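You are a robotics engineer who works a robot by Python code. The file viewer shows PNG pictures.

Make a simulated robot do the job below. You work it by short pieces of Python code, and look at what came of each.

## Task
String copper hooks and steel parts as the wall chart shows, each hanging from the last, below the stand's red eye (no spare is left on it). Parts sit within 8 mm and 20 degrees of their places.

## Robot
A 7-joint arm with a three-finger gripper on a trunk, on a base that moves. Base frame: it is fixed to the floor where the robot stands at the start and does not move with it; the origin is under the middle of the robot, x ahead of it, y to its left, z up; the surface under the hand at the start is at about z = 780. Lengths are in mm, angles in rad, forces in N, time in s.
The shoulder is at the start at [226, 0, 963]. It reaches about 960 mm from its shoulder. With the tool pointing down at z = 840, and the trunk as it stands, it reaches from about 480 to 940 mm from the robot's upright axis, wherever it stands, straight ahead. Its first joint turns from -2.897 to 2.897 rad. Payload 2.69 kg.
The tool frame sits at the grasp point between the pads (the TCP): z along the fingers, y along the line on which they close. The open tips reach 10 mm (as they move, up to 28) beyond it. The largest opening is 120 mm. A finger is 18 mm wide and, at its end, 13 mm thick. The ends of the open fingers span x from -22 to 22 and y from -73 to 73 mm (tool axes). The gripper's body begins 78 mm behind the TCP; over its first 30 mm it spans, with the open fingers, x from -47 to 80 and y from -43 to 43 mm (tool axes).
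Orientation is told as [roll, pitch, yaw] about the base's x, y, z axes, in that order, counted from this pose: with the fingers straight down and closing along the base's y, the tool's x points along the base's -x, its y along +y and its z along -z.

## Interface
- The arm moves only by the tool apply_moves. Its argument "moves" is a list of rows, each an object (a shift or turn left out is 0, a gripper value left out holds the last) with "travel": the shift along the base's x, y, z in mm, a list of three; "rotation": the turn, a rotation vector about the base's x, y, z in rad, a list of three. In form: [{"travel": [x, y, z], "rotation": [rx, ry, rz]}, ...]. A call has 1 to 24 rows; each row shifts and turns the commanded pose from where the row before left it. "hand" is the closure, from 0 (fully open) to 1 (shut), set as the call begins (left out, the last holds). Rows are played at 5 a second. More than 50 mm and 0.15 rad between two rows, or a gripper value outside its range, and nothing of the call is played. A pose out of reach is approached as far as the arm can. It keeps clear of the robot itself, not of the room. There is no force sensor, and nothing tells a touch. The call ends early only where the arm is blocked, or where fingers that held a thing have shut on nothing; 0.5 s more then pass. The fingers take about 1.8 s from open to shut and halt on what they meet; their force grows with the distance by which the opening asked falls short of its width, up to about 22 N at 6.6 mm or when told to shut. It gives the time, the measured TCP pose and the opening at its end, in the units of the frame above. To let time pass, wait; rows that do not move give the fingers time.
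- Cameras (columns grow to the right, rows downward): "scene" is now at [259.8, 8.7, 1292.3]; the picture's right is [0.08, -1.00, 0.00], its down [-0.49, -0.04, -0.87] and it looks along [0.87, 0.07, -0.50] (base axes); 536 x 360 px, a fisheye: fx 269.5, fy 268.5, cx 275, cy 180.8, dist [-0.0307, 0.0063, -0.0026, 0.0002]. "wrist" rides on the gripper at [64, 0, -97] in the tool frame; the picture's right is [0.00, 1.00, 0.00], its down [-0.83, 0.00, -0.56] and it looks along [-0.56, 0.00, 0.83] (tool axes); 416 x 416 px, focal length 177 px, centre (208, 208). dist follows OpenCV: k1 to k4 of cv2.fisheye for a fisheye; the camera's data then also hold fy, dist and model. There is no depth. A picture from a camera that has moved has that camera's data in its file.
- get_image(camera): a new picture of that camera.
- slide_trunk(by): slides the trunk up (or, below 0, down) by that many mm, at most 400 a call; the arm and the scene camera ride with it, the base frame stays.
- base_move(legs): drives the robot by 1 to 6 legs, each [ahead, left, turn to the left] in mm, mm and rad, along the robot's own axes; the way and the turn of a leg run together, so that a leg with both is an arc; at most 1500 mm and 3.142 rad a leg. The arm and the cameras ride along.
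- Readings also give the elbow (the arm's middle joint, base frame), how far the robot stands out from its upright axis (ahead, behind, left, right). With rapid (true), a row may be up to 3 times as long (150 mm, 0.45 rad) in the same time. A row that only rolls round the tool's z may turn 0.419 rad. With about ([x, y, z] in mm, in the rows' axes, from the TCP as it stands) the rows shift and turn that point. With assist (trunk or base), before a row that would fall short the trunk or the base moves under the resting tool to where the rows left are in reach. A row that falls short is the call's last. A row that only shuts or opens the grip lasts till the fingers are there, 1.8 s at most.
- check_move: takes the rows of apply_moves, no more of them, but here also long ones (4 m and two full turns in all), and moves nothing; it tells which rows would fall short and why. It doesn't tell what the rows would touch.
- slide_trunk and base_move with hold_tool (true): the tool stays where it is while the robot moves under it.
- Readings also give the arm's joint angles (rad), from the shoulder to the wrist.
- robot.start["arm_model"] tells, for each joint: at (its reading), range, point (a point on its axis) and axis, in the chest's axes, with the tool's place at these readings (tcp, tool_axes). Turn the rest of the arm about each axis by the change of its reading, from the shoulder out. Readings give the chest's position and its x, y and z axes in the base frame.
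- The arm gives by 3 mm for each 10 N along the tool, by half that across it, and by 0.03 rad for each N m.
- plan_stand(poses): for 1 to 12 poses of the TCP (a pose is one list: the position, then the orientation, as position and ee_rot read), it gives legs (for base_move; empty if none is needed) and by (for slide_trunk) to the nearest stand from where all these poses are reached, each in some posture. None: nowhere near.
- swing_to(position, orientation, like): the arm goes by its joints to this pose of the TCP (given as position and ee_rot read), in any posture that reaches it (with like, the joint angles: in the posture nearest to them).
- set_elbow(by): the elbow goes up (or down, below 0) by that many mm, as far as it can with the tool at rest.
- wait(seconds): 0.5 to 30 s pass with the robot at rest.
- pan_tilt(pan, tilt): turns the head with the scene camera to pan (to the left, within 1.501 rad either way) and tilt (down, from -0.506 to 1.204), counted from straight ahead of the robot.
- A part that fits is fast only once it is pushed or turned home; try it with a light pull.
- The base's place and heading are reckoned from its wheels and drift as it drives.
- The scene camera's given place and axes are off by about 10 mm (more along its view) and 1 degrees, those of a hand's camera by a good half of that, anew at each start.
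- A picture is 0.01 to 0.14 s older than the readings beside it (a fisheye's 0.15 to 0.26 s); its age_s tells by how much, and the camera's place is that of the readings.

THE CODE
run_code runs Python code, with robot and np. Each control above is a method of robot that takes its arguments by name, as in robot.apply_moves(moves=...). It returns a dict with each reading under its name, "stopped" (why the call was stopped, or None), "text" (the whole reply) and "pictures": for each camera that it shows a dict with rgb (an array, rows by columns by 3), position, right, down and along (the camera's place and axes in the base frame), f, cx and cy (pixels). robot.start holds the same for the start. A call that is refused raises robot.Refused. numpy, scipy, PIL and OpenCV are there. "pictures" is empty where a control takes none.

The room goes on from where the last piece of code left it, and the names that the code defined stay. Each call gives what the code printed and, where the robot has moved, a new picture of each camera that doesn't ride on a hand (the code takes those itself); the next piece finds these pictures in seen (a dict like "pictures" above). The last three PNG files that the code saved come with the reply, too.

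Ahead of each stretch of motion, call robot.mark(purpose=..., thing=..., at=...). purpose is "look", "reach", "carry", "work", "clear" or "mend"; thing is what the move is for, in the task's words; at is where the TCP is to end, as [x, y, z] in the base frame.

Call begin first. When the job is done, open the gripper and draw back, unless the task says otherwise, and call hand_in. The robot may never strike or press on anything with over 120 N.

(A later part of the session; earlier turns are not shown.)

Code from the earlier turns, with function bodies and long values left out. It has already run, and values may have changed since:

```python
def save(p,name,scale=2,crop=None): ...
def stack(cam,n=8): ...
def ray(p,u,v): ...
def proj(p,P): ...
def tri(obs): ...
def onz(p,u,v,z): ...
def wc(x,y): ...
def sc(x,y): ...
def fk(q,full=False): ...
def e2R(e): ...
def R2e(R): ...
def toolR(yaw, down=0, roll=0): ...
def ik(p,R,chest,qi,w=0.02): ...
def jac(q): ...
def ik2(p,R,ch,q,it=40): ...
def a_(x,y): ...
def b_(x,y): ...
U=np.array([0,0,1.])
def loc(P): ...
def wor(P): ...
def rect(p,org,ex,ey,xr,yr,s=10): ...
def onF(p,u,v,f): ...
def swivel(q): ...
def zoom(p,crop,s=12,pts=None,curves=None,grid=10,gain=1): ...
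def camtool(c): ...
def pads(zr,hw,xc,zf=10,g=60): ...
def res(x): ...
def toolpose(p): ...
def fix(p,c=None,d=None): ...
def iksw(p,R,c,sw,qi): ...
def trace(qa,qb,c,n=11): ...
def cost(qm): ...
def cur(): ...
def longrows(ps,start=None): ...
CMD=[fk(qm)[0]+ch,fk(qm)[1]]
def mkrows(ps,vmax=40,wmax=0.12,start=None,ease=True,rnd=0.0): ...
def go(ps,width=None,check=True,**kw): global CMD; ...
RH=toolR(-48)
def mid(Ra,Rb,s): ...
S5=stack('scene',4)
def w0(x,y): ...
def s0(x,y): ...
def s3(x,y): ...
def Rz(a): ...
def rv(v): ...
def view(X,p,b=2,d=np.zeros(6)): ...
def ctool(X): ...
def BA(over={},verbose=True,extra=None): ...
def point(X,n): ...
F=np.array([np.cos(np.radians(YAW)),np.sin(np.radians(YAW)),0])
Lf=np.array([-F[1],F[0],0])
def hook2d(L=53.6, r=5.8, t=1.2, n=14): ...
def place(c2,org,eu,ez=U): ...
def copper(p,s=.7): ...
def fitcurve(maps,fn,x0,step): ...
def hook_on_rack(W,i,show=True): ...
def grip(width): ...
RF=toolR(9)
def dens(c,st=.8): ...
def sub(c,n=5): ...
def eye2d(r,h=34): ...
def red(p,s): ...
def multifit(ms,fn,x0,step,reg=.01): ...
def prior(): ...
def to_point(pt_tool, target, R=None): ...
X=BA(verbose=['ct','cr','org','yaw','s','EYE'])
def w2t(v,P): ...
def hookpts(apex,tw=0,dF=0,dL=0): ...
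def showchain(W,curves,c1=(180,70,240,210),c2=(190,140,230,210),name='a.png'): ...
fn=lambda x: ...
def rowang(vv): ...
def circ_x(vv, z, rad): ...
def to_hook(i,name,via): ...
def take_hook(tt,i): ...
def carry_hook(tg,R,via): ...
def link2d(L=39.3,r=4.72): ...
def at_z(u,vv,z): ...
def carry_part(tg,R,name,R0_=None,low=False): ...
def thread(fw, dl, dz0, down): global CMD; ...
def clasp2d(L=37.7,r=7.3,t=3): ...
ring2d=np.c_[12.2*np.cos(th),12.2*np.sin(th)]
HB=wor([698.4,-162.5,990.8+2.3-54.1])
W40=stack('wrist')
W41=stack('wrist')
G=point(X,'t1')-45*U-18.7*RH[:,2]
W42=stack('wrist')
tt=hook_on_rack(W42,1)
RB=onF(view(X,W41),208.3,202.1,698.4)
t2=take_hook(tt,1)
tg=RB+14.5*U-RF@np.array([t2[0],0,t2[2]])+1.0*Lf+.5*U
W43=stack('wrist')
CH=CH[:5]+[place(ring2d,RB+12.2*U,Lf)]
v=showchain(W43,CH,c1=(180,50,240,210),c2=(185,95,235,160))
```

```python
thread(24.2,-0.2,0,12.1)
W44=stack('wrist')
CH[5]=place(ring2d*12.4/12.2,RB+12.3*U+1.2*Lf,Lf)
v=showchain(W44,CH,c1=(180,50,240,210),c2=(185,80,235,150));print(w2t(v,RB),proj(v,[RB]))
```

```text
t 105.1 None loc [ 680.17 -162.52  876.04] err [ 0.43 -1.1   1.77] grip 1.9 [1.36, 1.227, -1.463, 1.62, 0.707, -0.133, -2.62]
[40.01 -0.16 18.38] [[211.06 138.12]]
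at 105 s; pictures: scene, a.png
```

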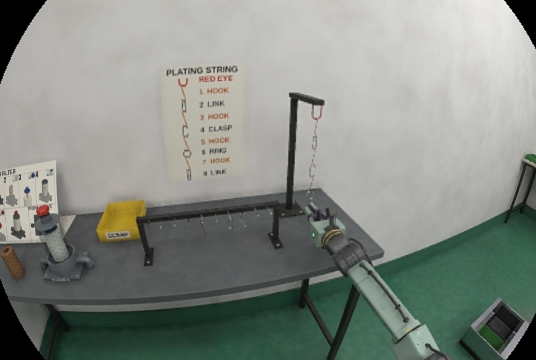

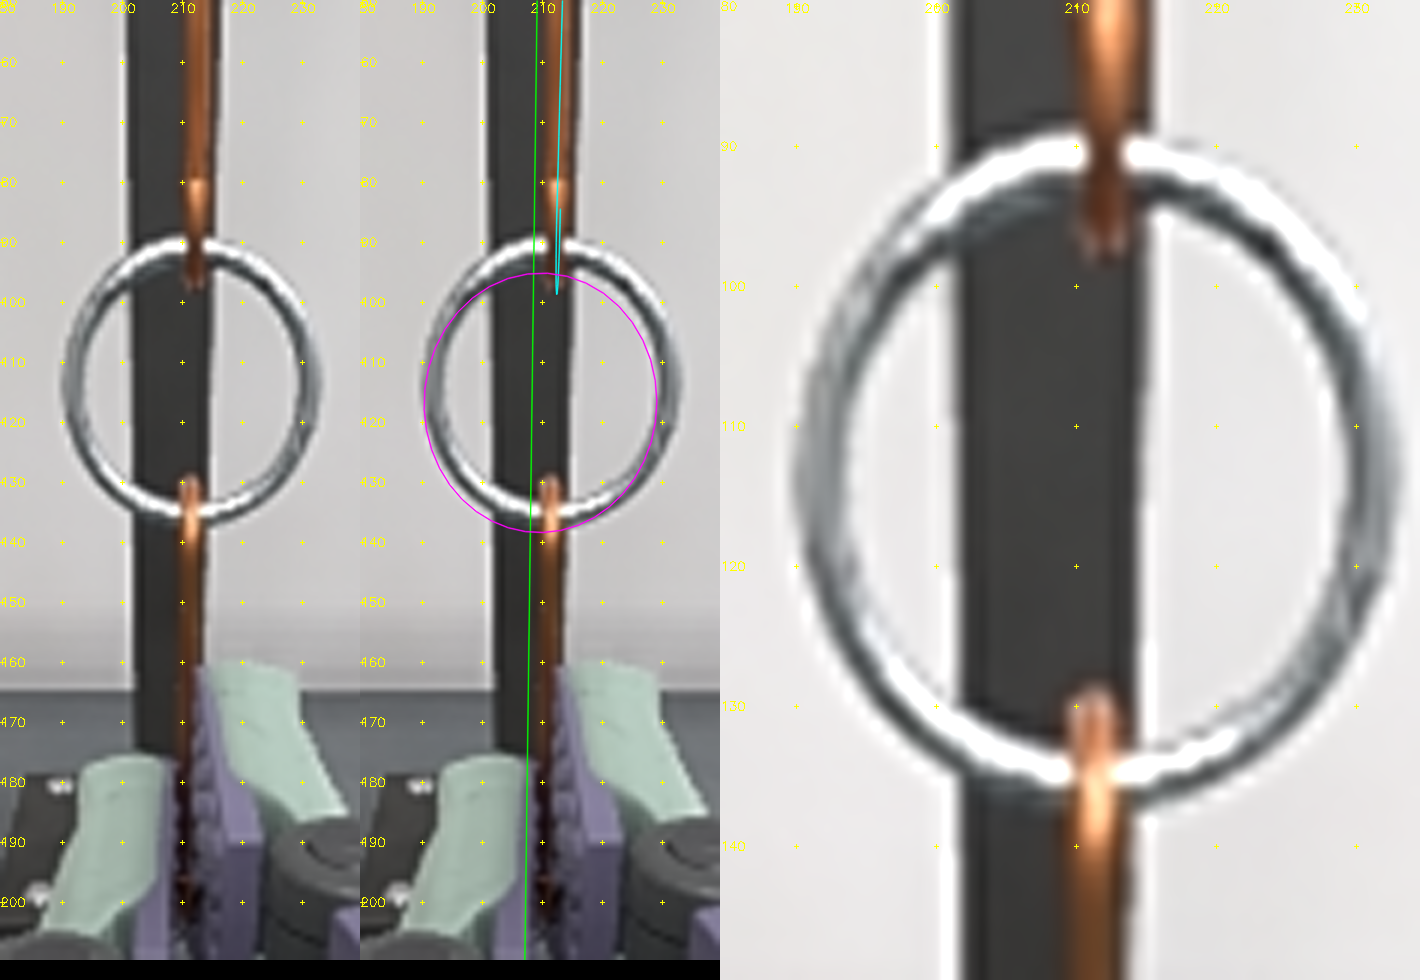

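```python
robot.mark(purpose='clear',thing='fourth copper hook',at=list(CMD[0]-35*F))
grip(20)
W45=stack('wrist')
CH=CH[3:]+[hookpts(RB+2.3*U)]
v=showchain(W45,CH,c1=(180,50,240,210),c2=(190,125,230,210),name='b.png')
assert copper(W45)[150:175,200:221].max(1).min()>12
RP=toolR(9,12)
G=point(X,'t-2')-28.3*U-20.5*RP[:,2]+1.2*Lf
robot.mark(purpose='reach',thing='second steel link',at=list(G))
r=go([(CMD[0]-35*F,RF),(wor([598,-125,882]),toolR(9,3)),(G-42*F-25*Lf,RP),(G-32*F,RP)],vmax=[20,30,42,20],rnd=.3)
W46=stack('wrist');v=view(X,W46);save(zoom(W46,(150,125,270,205),11,curves=[proj(v,place(link2d(),point(X,'t-2')+.15*U,Lf))]),'a.png',1);print(w2t(v,point(X,'t-2')))
```

```text
t 105.9 stop None grip 20.1 err [ 0.43 -1.02  1.34]
n 11 t 108.5 stop None loc [605.56  91.25 894.18] err [-0.13 -0.91  0.01] rot err [-0.01 -0.32 -0.04] read err [-2.01  1.45 -0.58] grip 20.1 q [1.227, 1.061, -1.388, 2.304, 0.307, -1.03, -2.279] elbow [143.2, -102.3, 790.9] chest [-100.4, 185.4, 961.5]
[34.1   0.25 46.24]
at 109 s; pictures: scene, b.png, a.png
```

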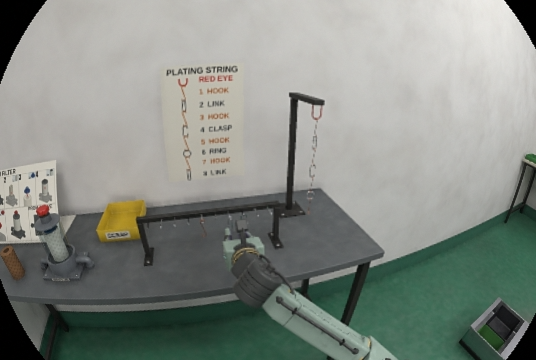

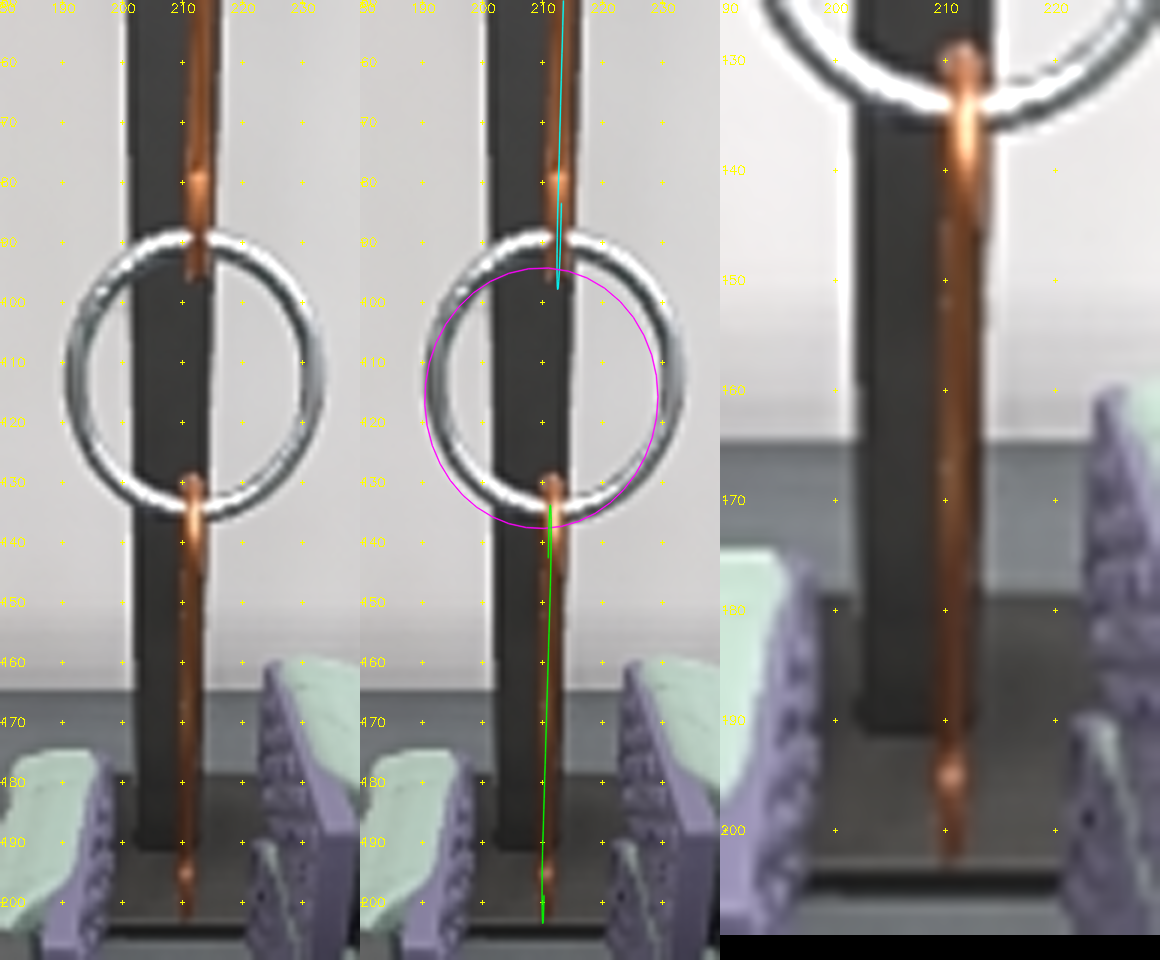

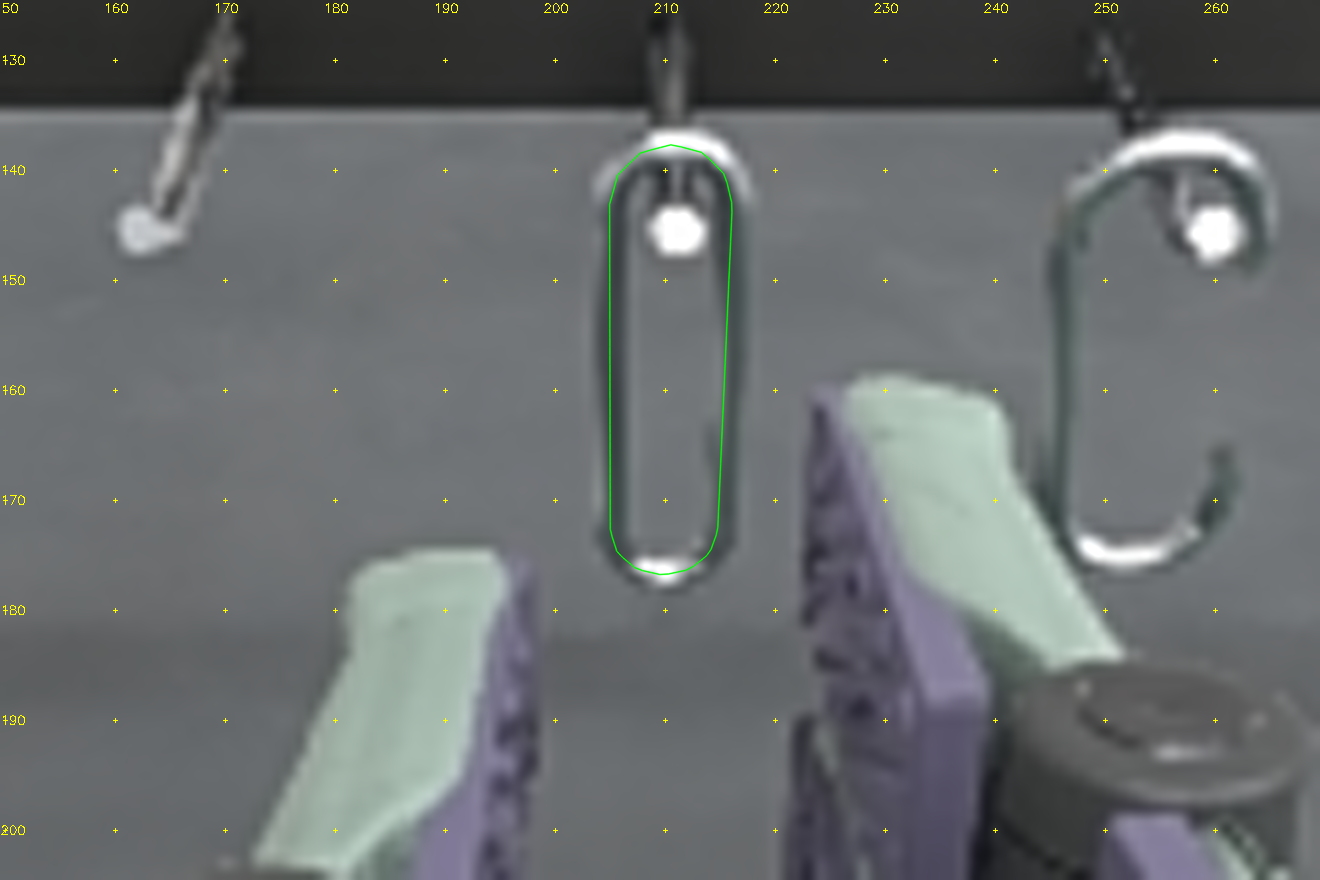

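```python
d=32*F-.3*Lf
r=go([(CMD[0]+d-14*F,RP),(CMD[0]+d,RP)],vmax=11)
W47=stack('wrist');v=view(X,W47);LT=w2t(v,point(X,'t-2')+.15*U);print(LT)
cv=[proj(v,place(link2d(),point(X,'t-2')+.15*U,Lf))]
assert abs(LT[1])<2
grip(9.2)
W48=stack('wrist');save(np.hstack([zoom(W47,(175,135,245,215),11,curves=cv),zoom(W48,(175,135,245,215),11,curves=cv)]),'a.png',1)
```

```text
n 4 t 109.8 stop None loc [639.71  91.74 893.47] err [ 2.02 -0.12 -0.71] rot err [ 0.05 -0.31  0.06] read err [0.33 1.88 0.02] grip 20.1 q [1.15, 1.086, -1.365, 2.201, 0.304, -0.991, -2.274] elbow [163.1, -94.0, 796.6] chest [-100.4, 185.4, 961.5]
[28.04  0.78 12.61]
t 110.4 stop None grip 12.1 err [ 0.47 -0.07 -0.01]
at 110 s; pictures: scene, a.png
```

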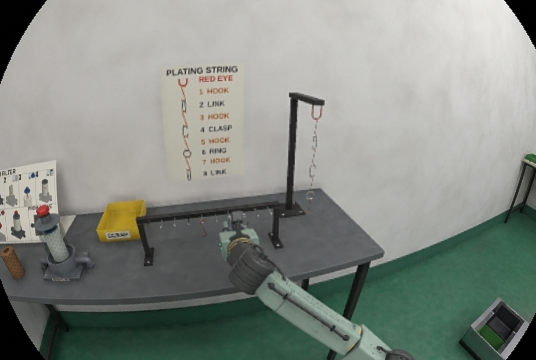

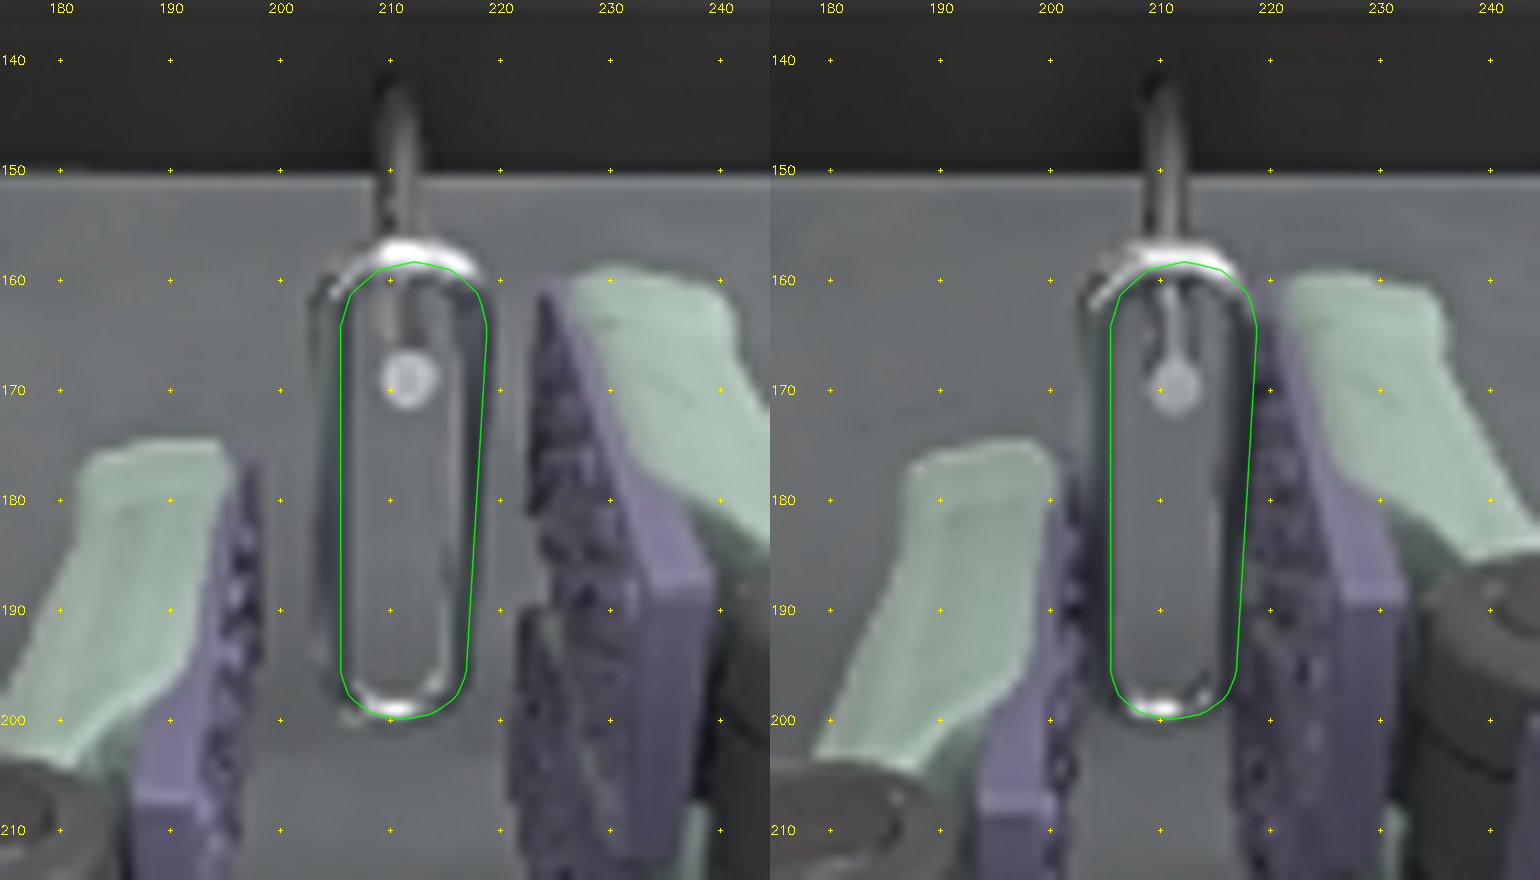

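```python
LT=at_z(210.7,158.3,13.6);print(LT)
HB=wor([698.3,-162,864.8]);CH[-1]=hookpts(HB+54.1*U);CH[-2]=place(ring2d*12.45/12.2,HB+(51.8+12.45)*U,Lf)
r=carry_part(HB+13*U-1*F+.5*Lf-RP@LT,RP,'second steel link onto the fourth hook',low=True)
W49=stack('wrist')
v=showchain(W49,CH[-2:],c1=(180,50,240,210),c2=(190,135,230,205));print(w2t(v,HB),proj(v,[HB,HB+7*U-5.8*F]),loc(RP@(w2t(v,HB)-LT)))
```

```text
[27.69 -0.3  13.6 ]
n 13 t 113.4 stop None loc [ 657.01 -162.83  853.64] err [ 0.77 -1.03  0.09] rot err [-0.29  0.13  0.24] read err [ 0.91 -0.2  -0.35] grip 12.1 q [1.417, 1.436, -1.6, 1.689, 0.906, -0.232, -2.599] elbow [91.3, -161.3, 912.4] chest [-99.6, 185.6, 960.6]
[19.6  -0.59 38.02] [[209.52 158.29]
 [209.79 154.2 ]] [ 22.21   0.29 -12.99]
at 113 s; pictures: scene, a.png
```

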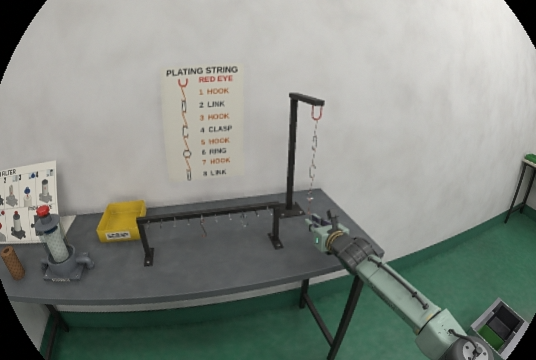

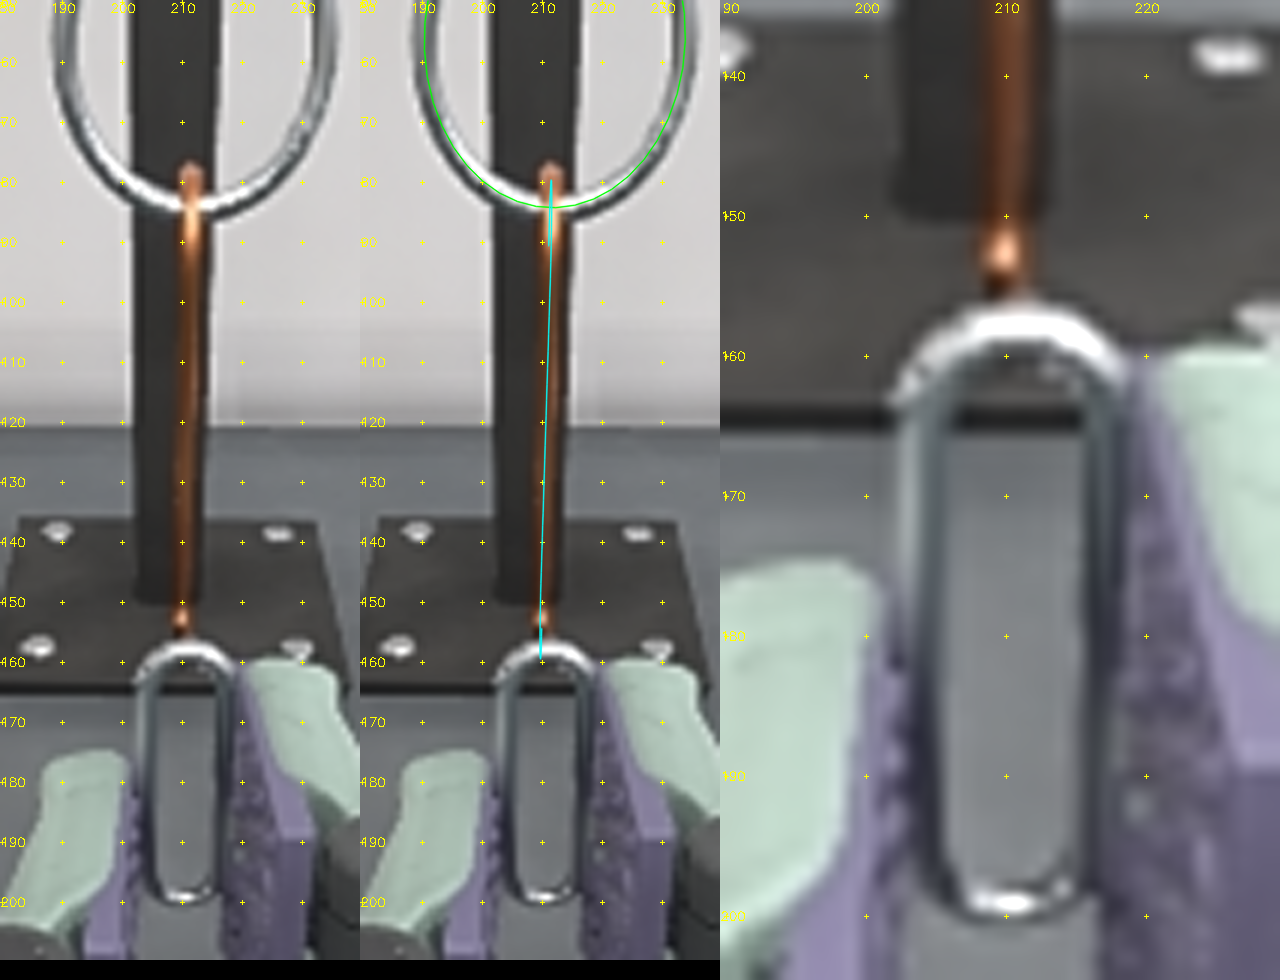

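```python
thread(22.2,0.1,0.3,9.9)
W50=stack('wrist')
v=showchain(W50,CH[-2:],c1=(180,50,240,210),c2=(190,135,230,185));print(loc(RP@(w2t(v,HB)-LT)))
```

```text
t 115.3 None loc [ 678.21 -162.65  842.97] err [-0.24 -0.95 -0.98] grip 12.1 [1.358, 1.424, -1.606, 1.621, 0.888, -0.216, -2.594]
[ 0.97  0.18 -2.36]
at 115 s; pictures: scene, a.png
```

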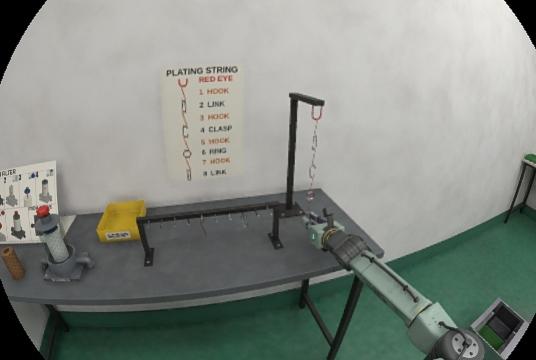

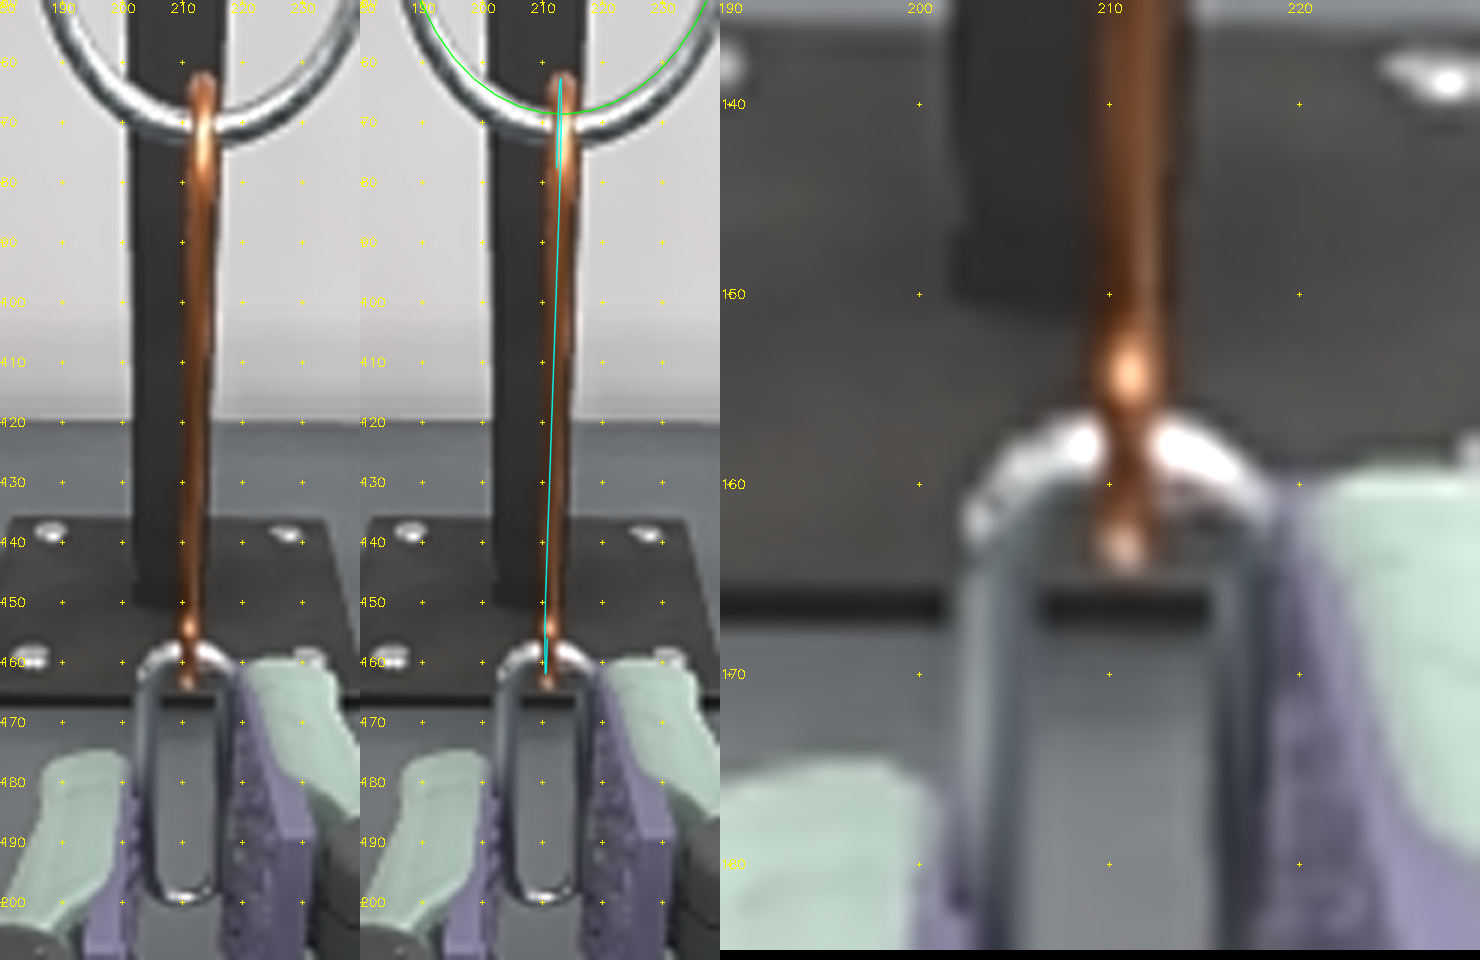

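```python
END=wor([555,-185,1055])
robot.mark(purpose='clear',thing='second steel link and the finished string',at=list(END))
grip(24)
W51=stack('wrist',4);save(zoom(W51,(180,50,240,210),6),'b.png',1)
assert W51['rgb'][156:163,204:209].max()>170
r=go([(CMD[0]-45*F,RP),(wor([590,-170,900]),toolR(9,9)),(END,RF)],width=120,vmax=[22,32,38],rnd=.3)
W52=stack('wrist');S52=stack('scene')
save(W52,'w.png',2.5);save(np.hstack([zoom(S52,(285,85,345,235),7,gain=1.2),zoom(W52,(160,60,230,270),5,gain=1.2)]),'a.png',1)
```

```text
t 116.1 stop None grip 23.7 err [-0.25 -1.06 -0.98]
n 10 t 118.7 stop None loc [ 554.49 -185.49 1055.38] err [-0.51 -0.49  0.38] rot err [-0.31  0.01  0.25] read err [ 0.63 -1.11  0.1 ] grip 120.0 q [1.719, 1.763, -1.464, 1.887, 1.204, -0.049, -2.56] elbow [-14.9, -166.0, 1031.7] chest [-99.2, 186.7, 960.4]
at 119 s; pictures: scene, b.png, w.png, a.png
```

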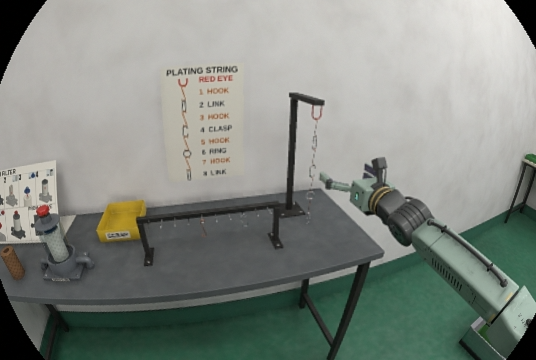

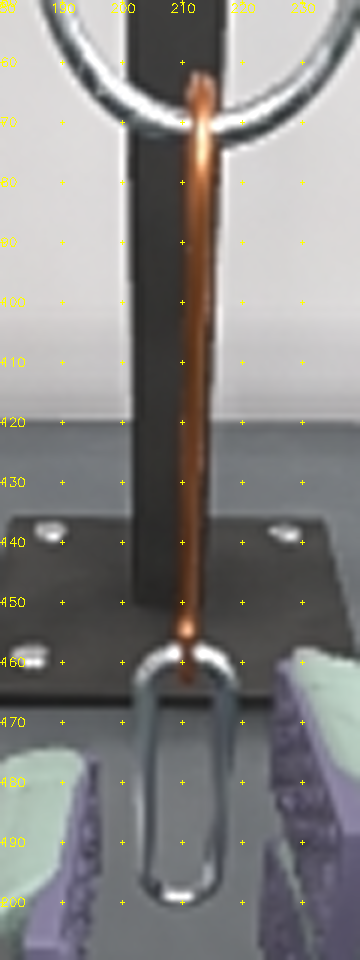

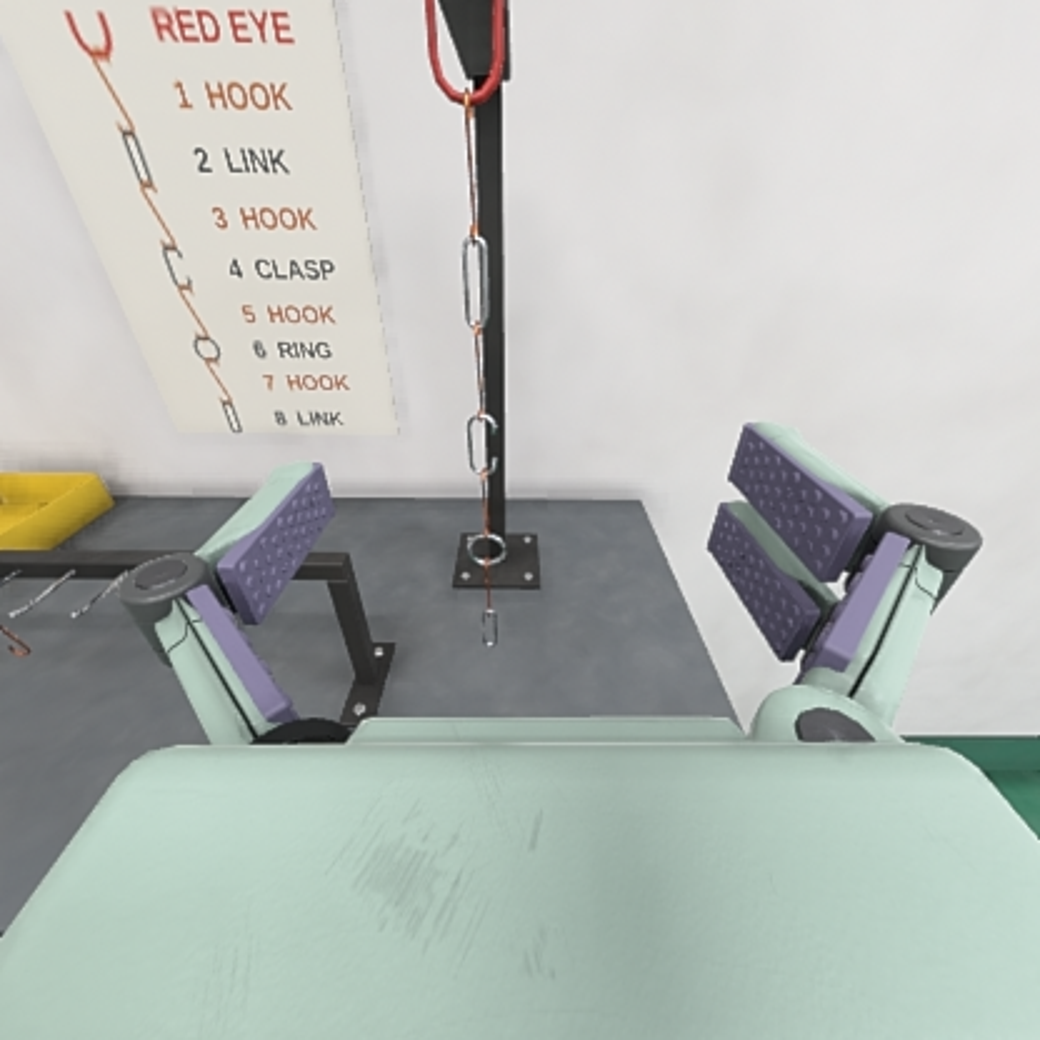

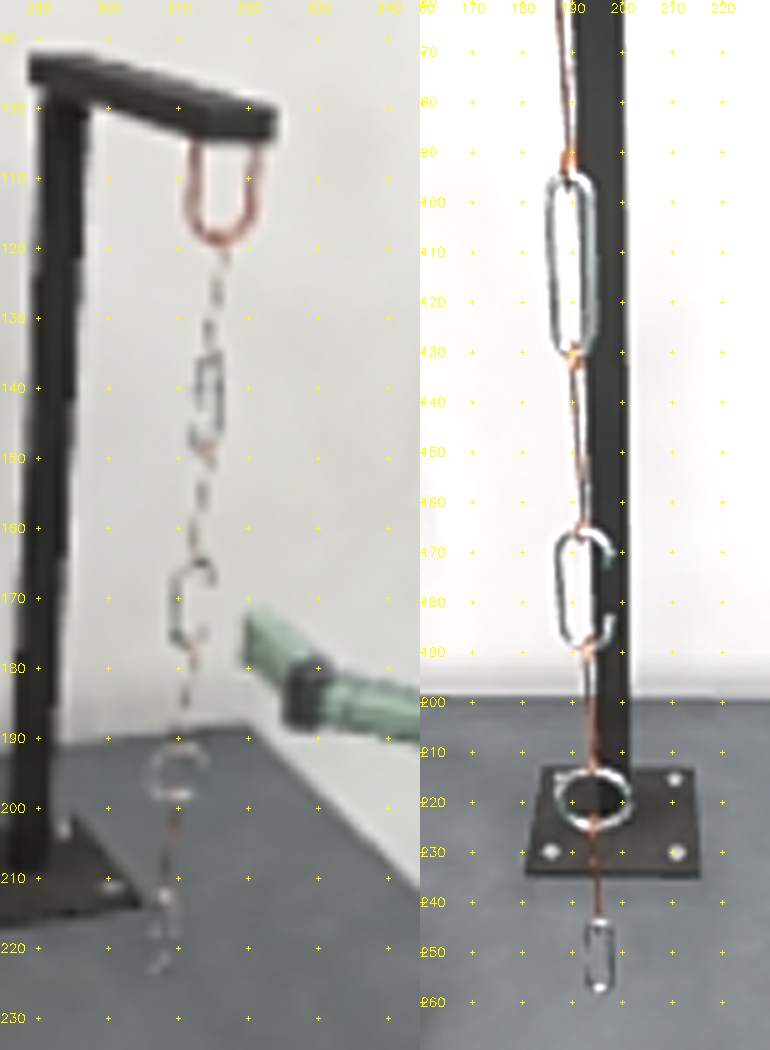

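```python
v=view(X,W52);vs=view(X,S52)
for n,a,b in [('eye',(187,40),(315.8,118.6)),('link top',(189.3,94.6),(314.5,135.3)),('clasp top',(192,165.8),(312.6,164.8)),('clasp bottom',(193,188.8),(311.8,176.6)),('ring top',(194,213.8),(310.2,191.5)),('ring bottom',(194.3,224.6),(309.8,198.2)),('last link top',(195.2,243.8),(308.2,212.4)),('last link bottom',(195.3,257),(307.2,222.9))]:
    print(n,loc(onF(v,*a,698.3)),loc(tri([(v,*a),(vs,*b)])[0]))
save(np.vstack([zoom(S5,(0,160,300,290),5,gain=1.3,grid=0),zoom(S52,(0,160,300,290),5,gain=1.3,grid=0)]),'a.png',1)
```

```text
eye [ 698.3  -160.72 1165.22] [ 698.41 -160.94 1165.62]
link top [ 698.3  -160.96 1117.06] [ 698.88 -161.04 1117.32]
clasp top [ 698.3  -160.98 1028.42] [ 695.82 -161.19 1029.45]
clasp bottom [ 698.3  -161.19  990.26] [ 694.68 -161.48  992.36]
ring top [ 698.3  -161.3   941.06] [ 696.17 -161.49  942.52]
ring bottom [ 698.3  -161.12  916.73] [ 694.14 -161.44  920.27]
last link top [ 698.3  -161.48  867.78] [ 696.94 -161.81  868.3 ]
last link bottom [ 698.3  -160.67  829.04] [ 696.42 -161.37  829.34]
at 119 s; pictures: a.png
```

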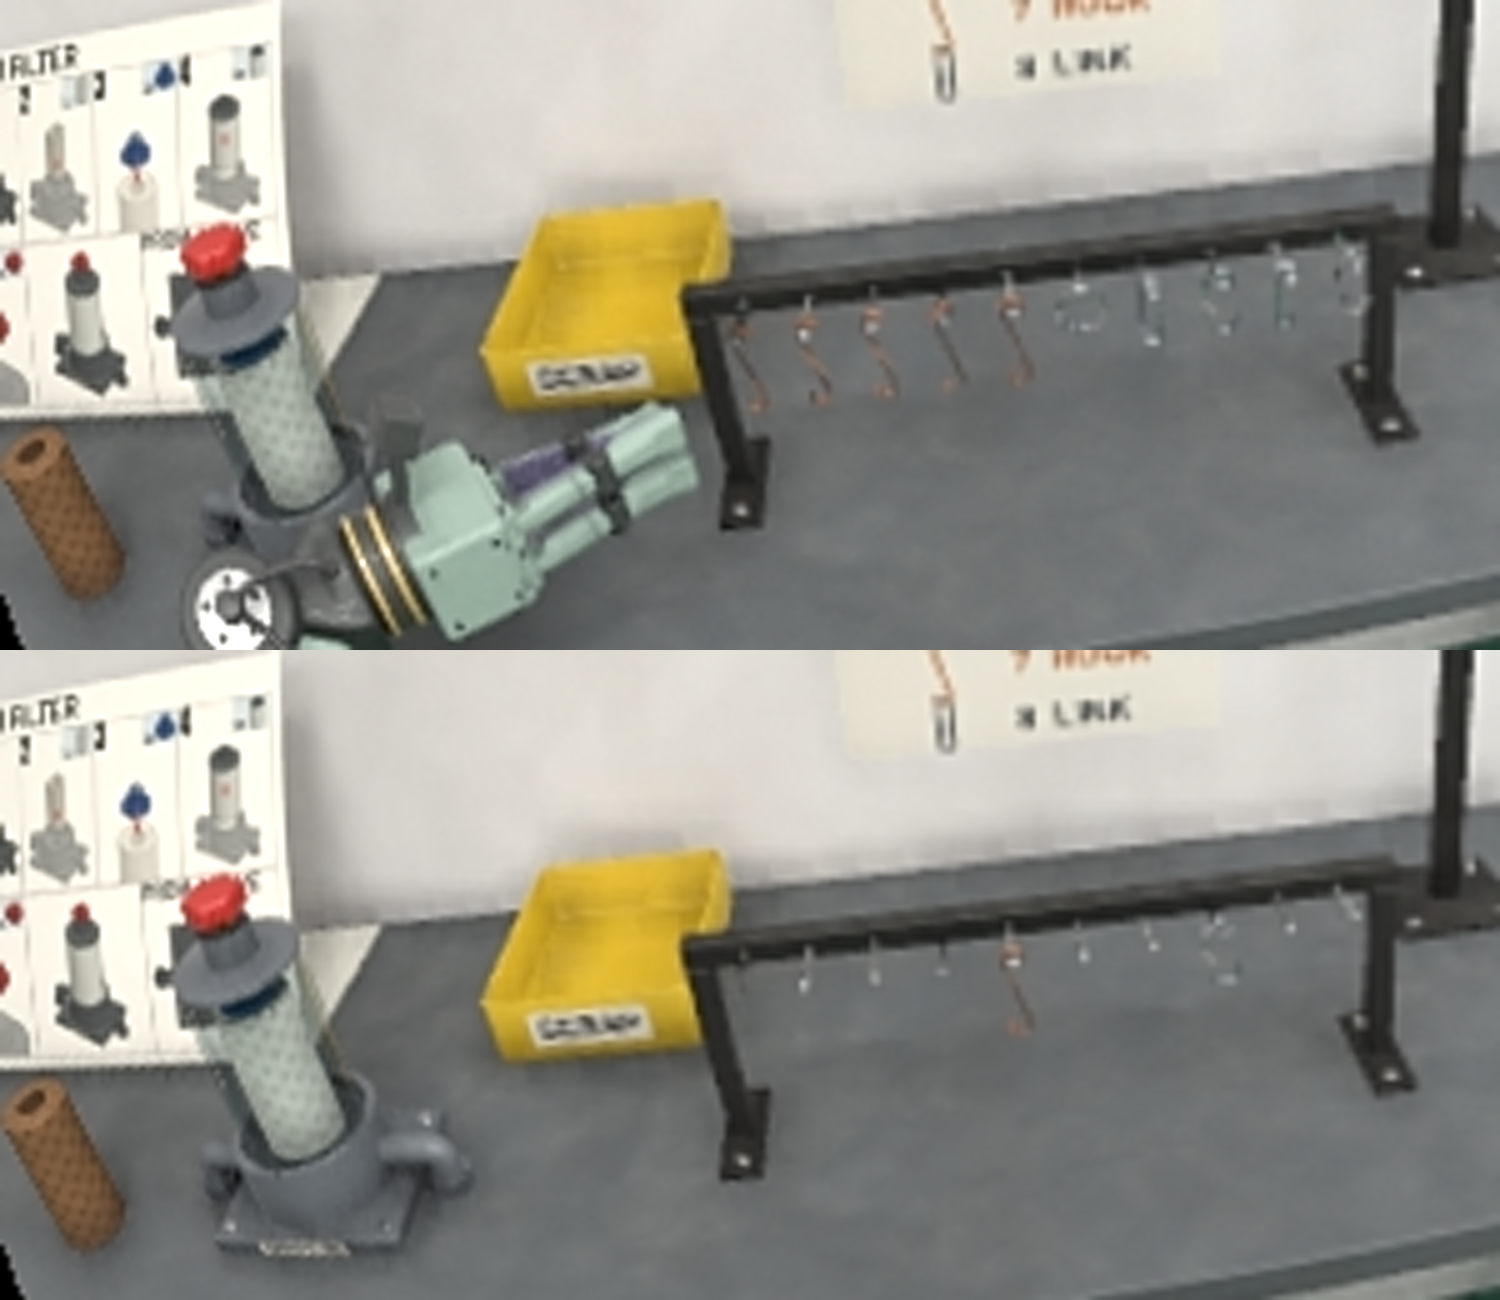

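Request:
hand_in()

```text
Handed in.
```

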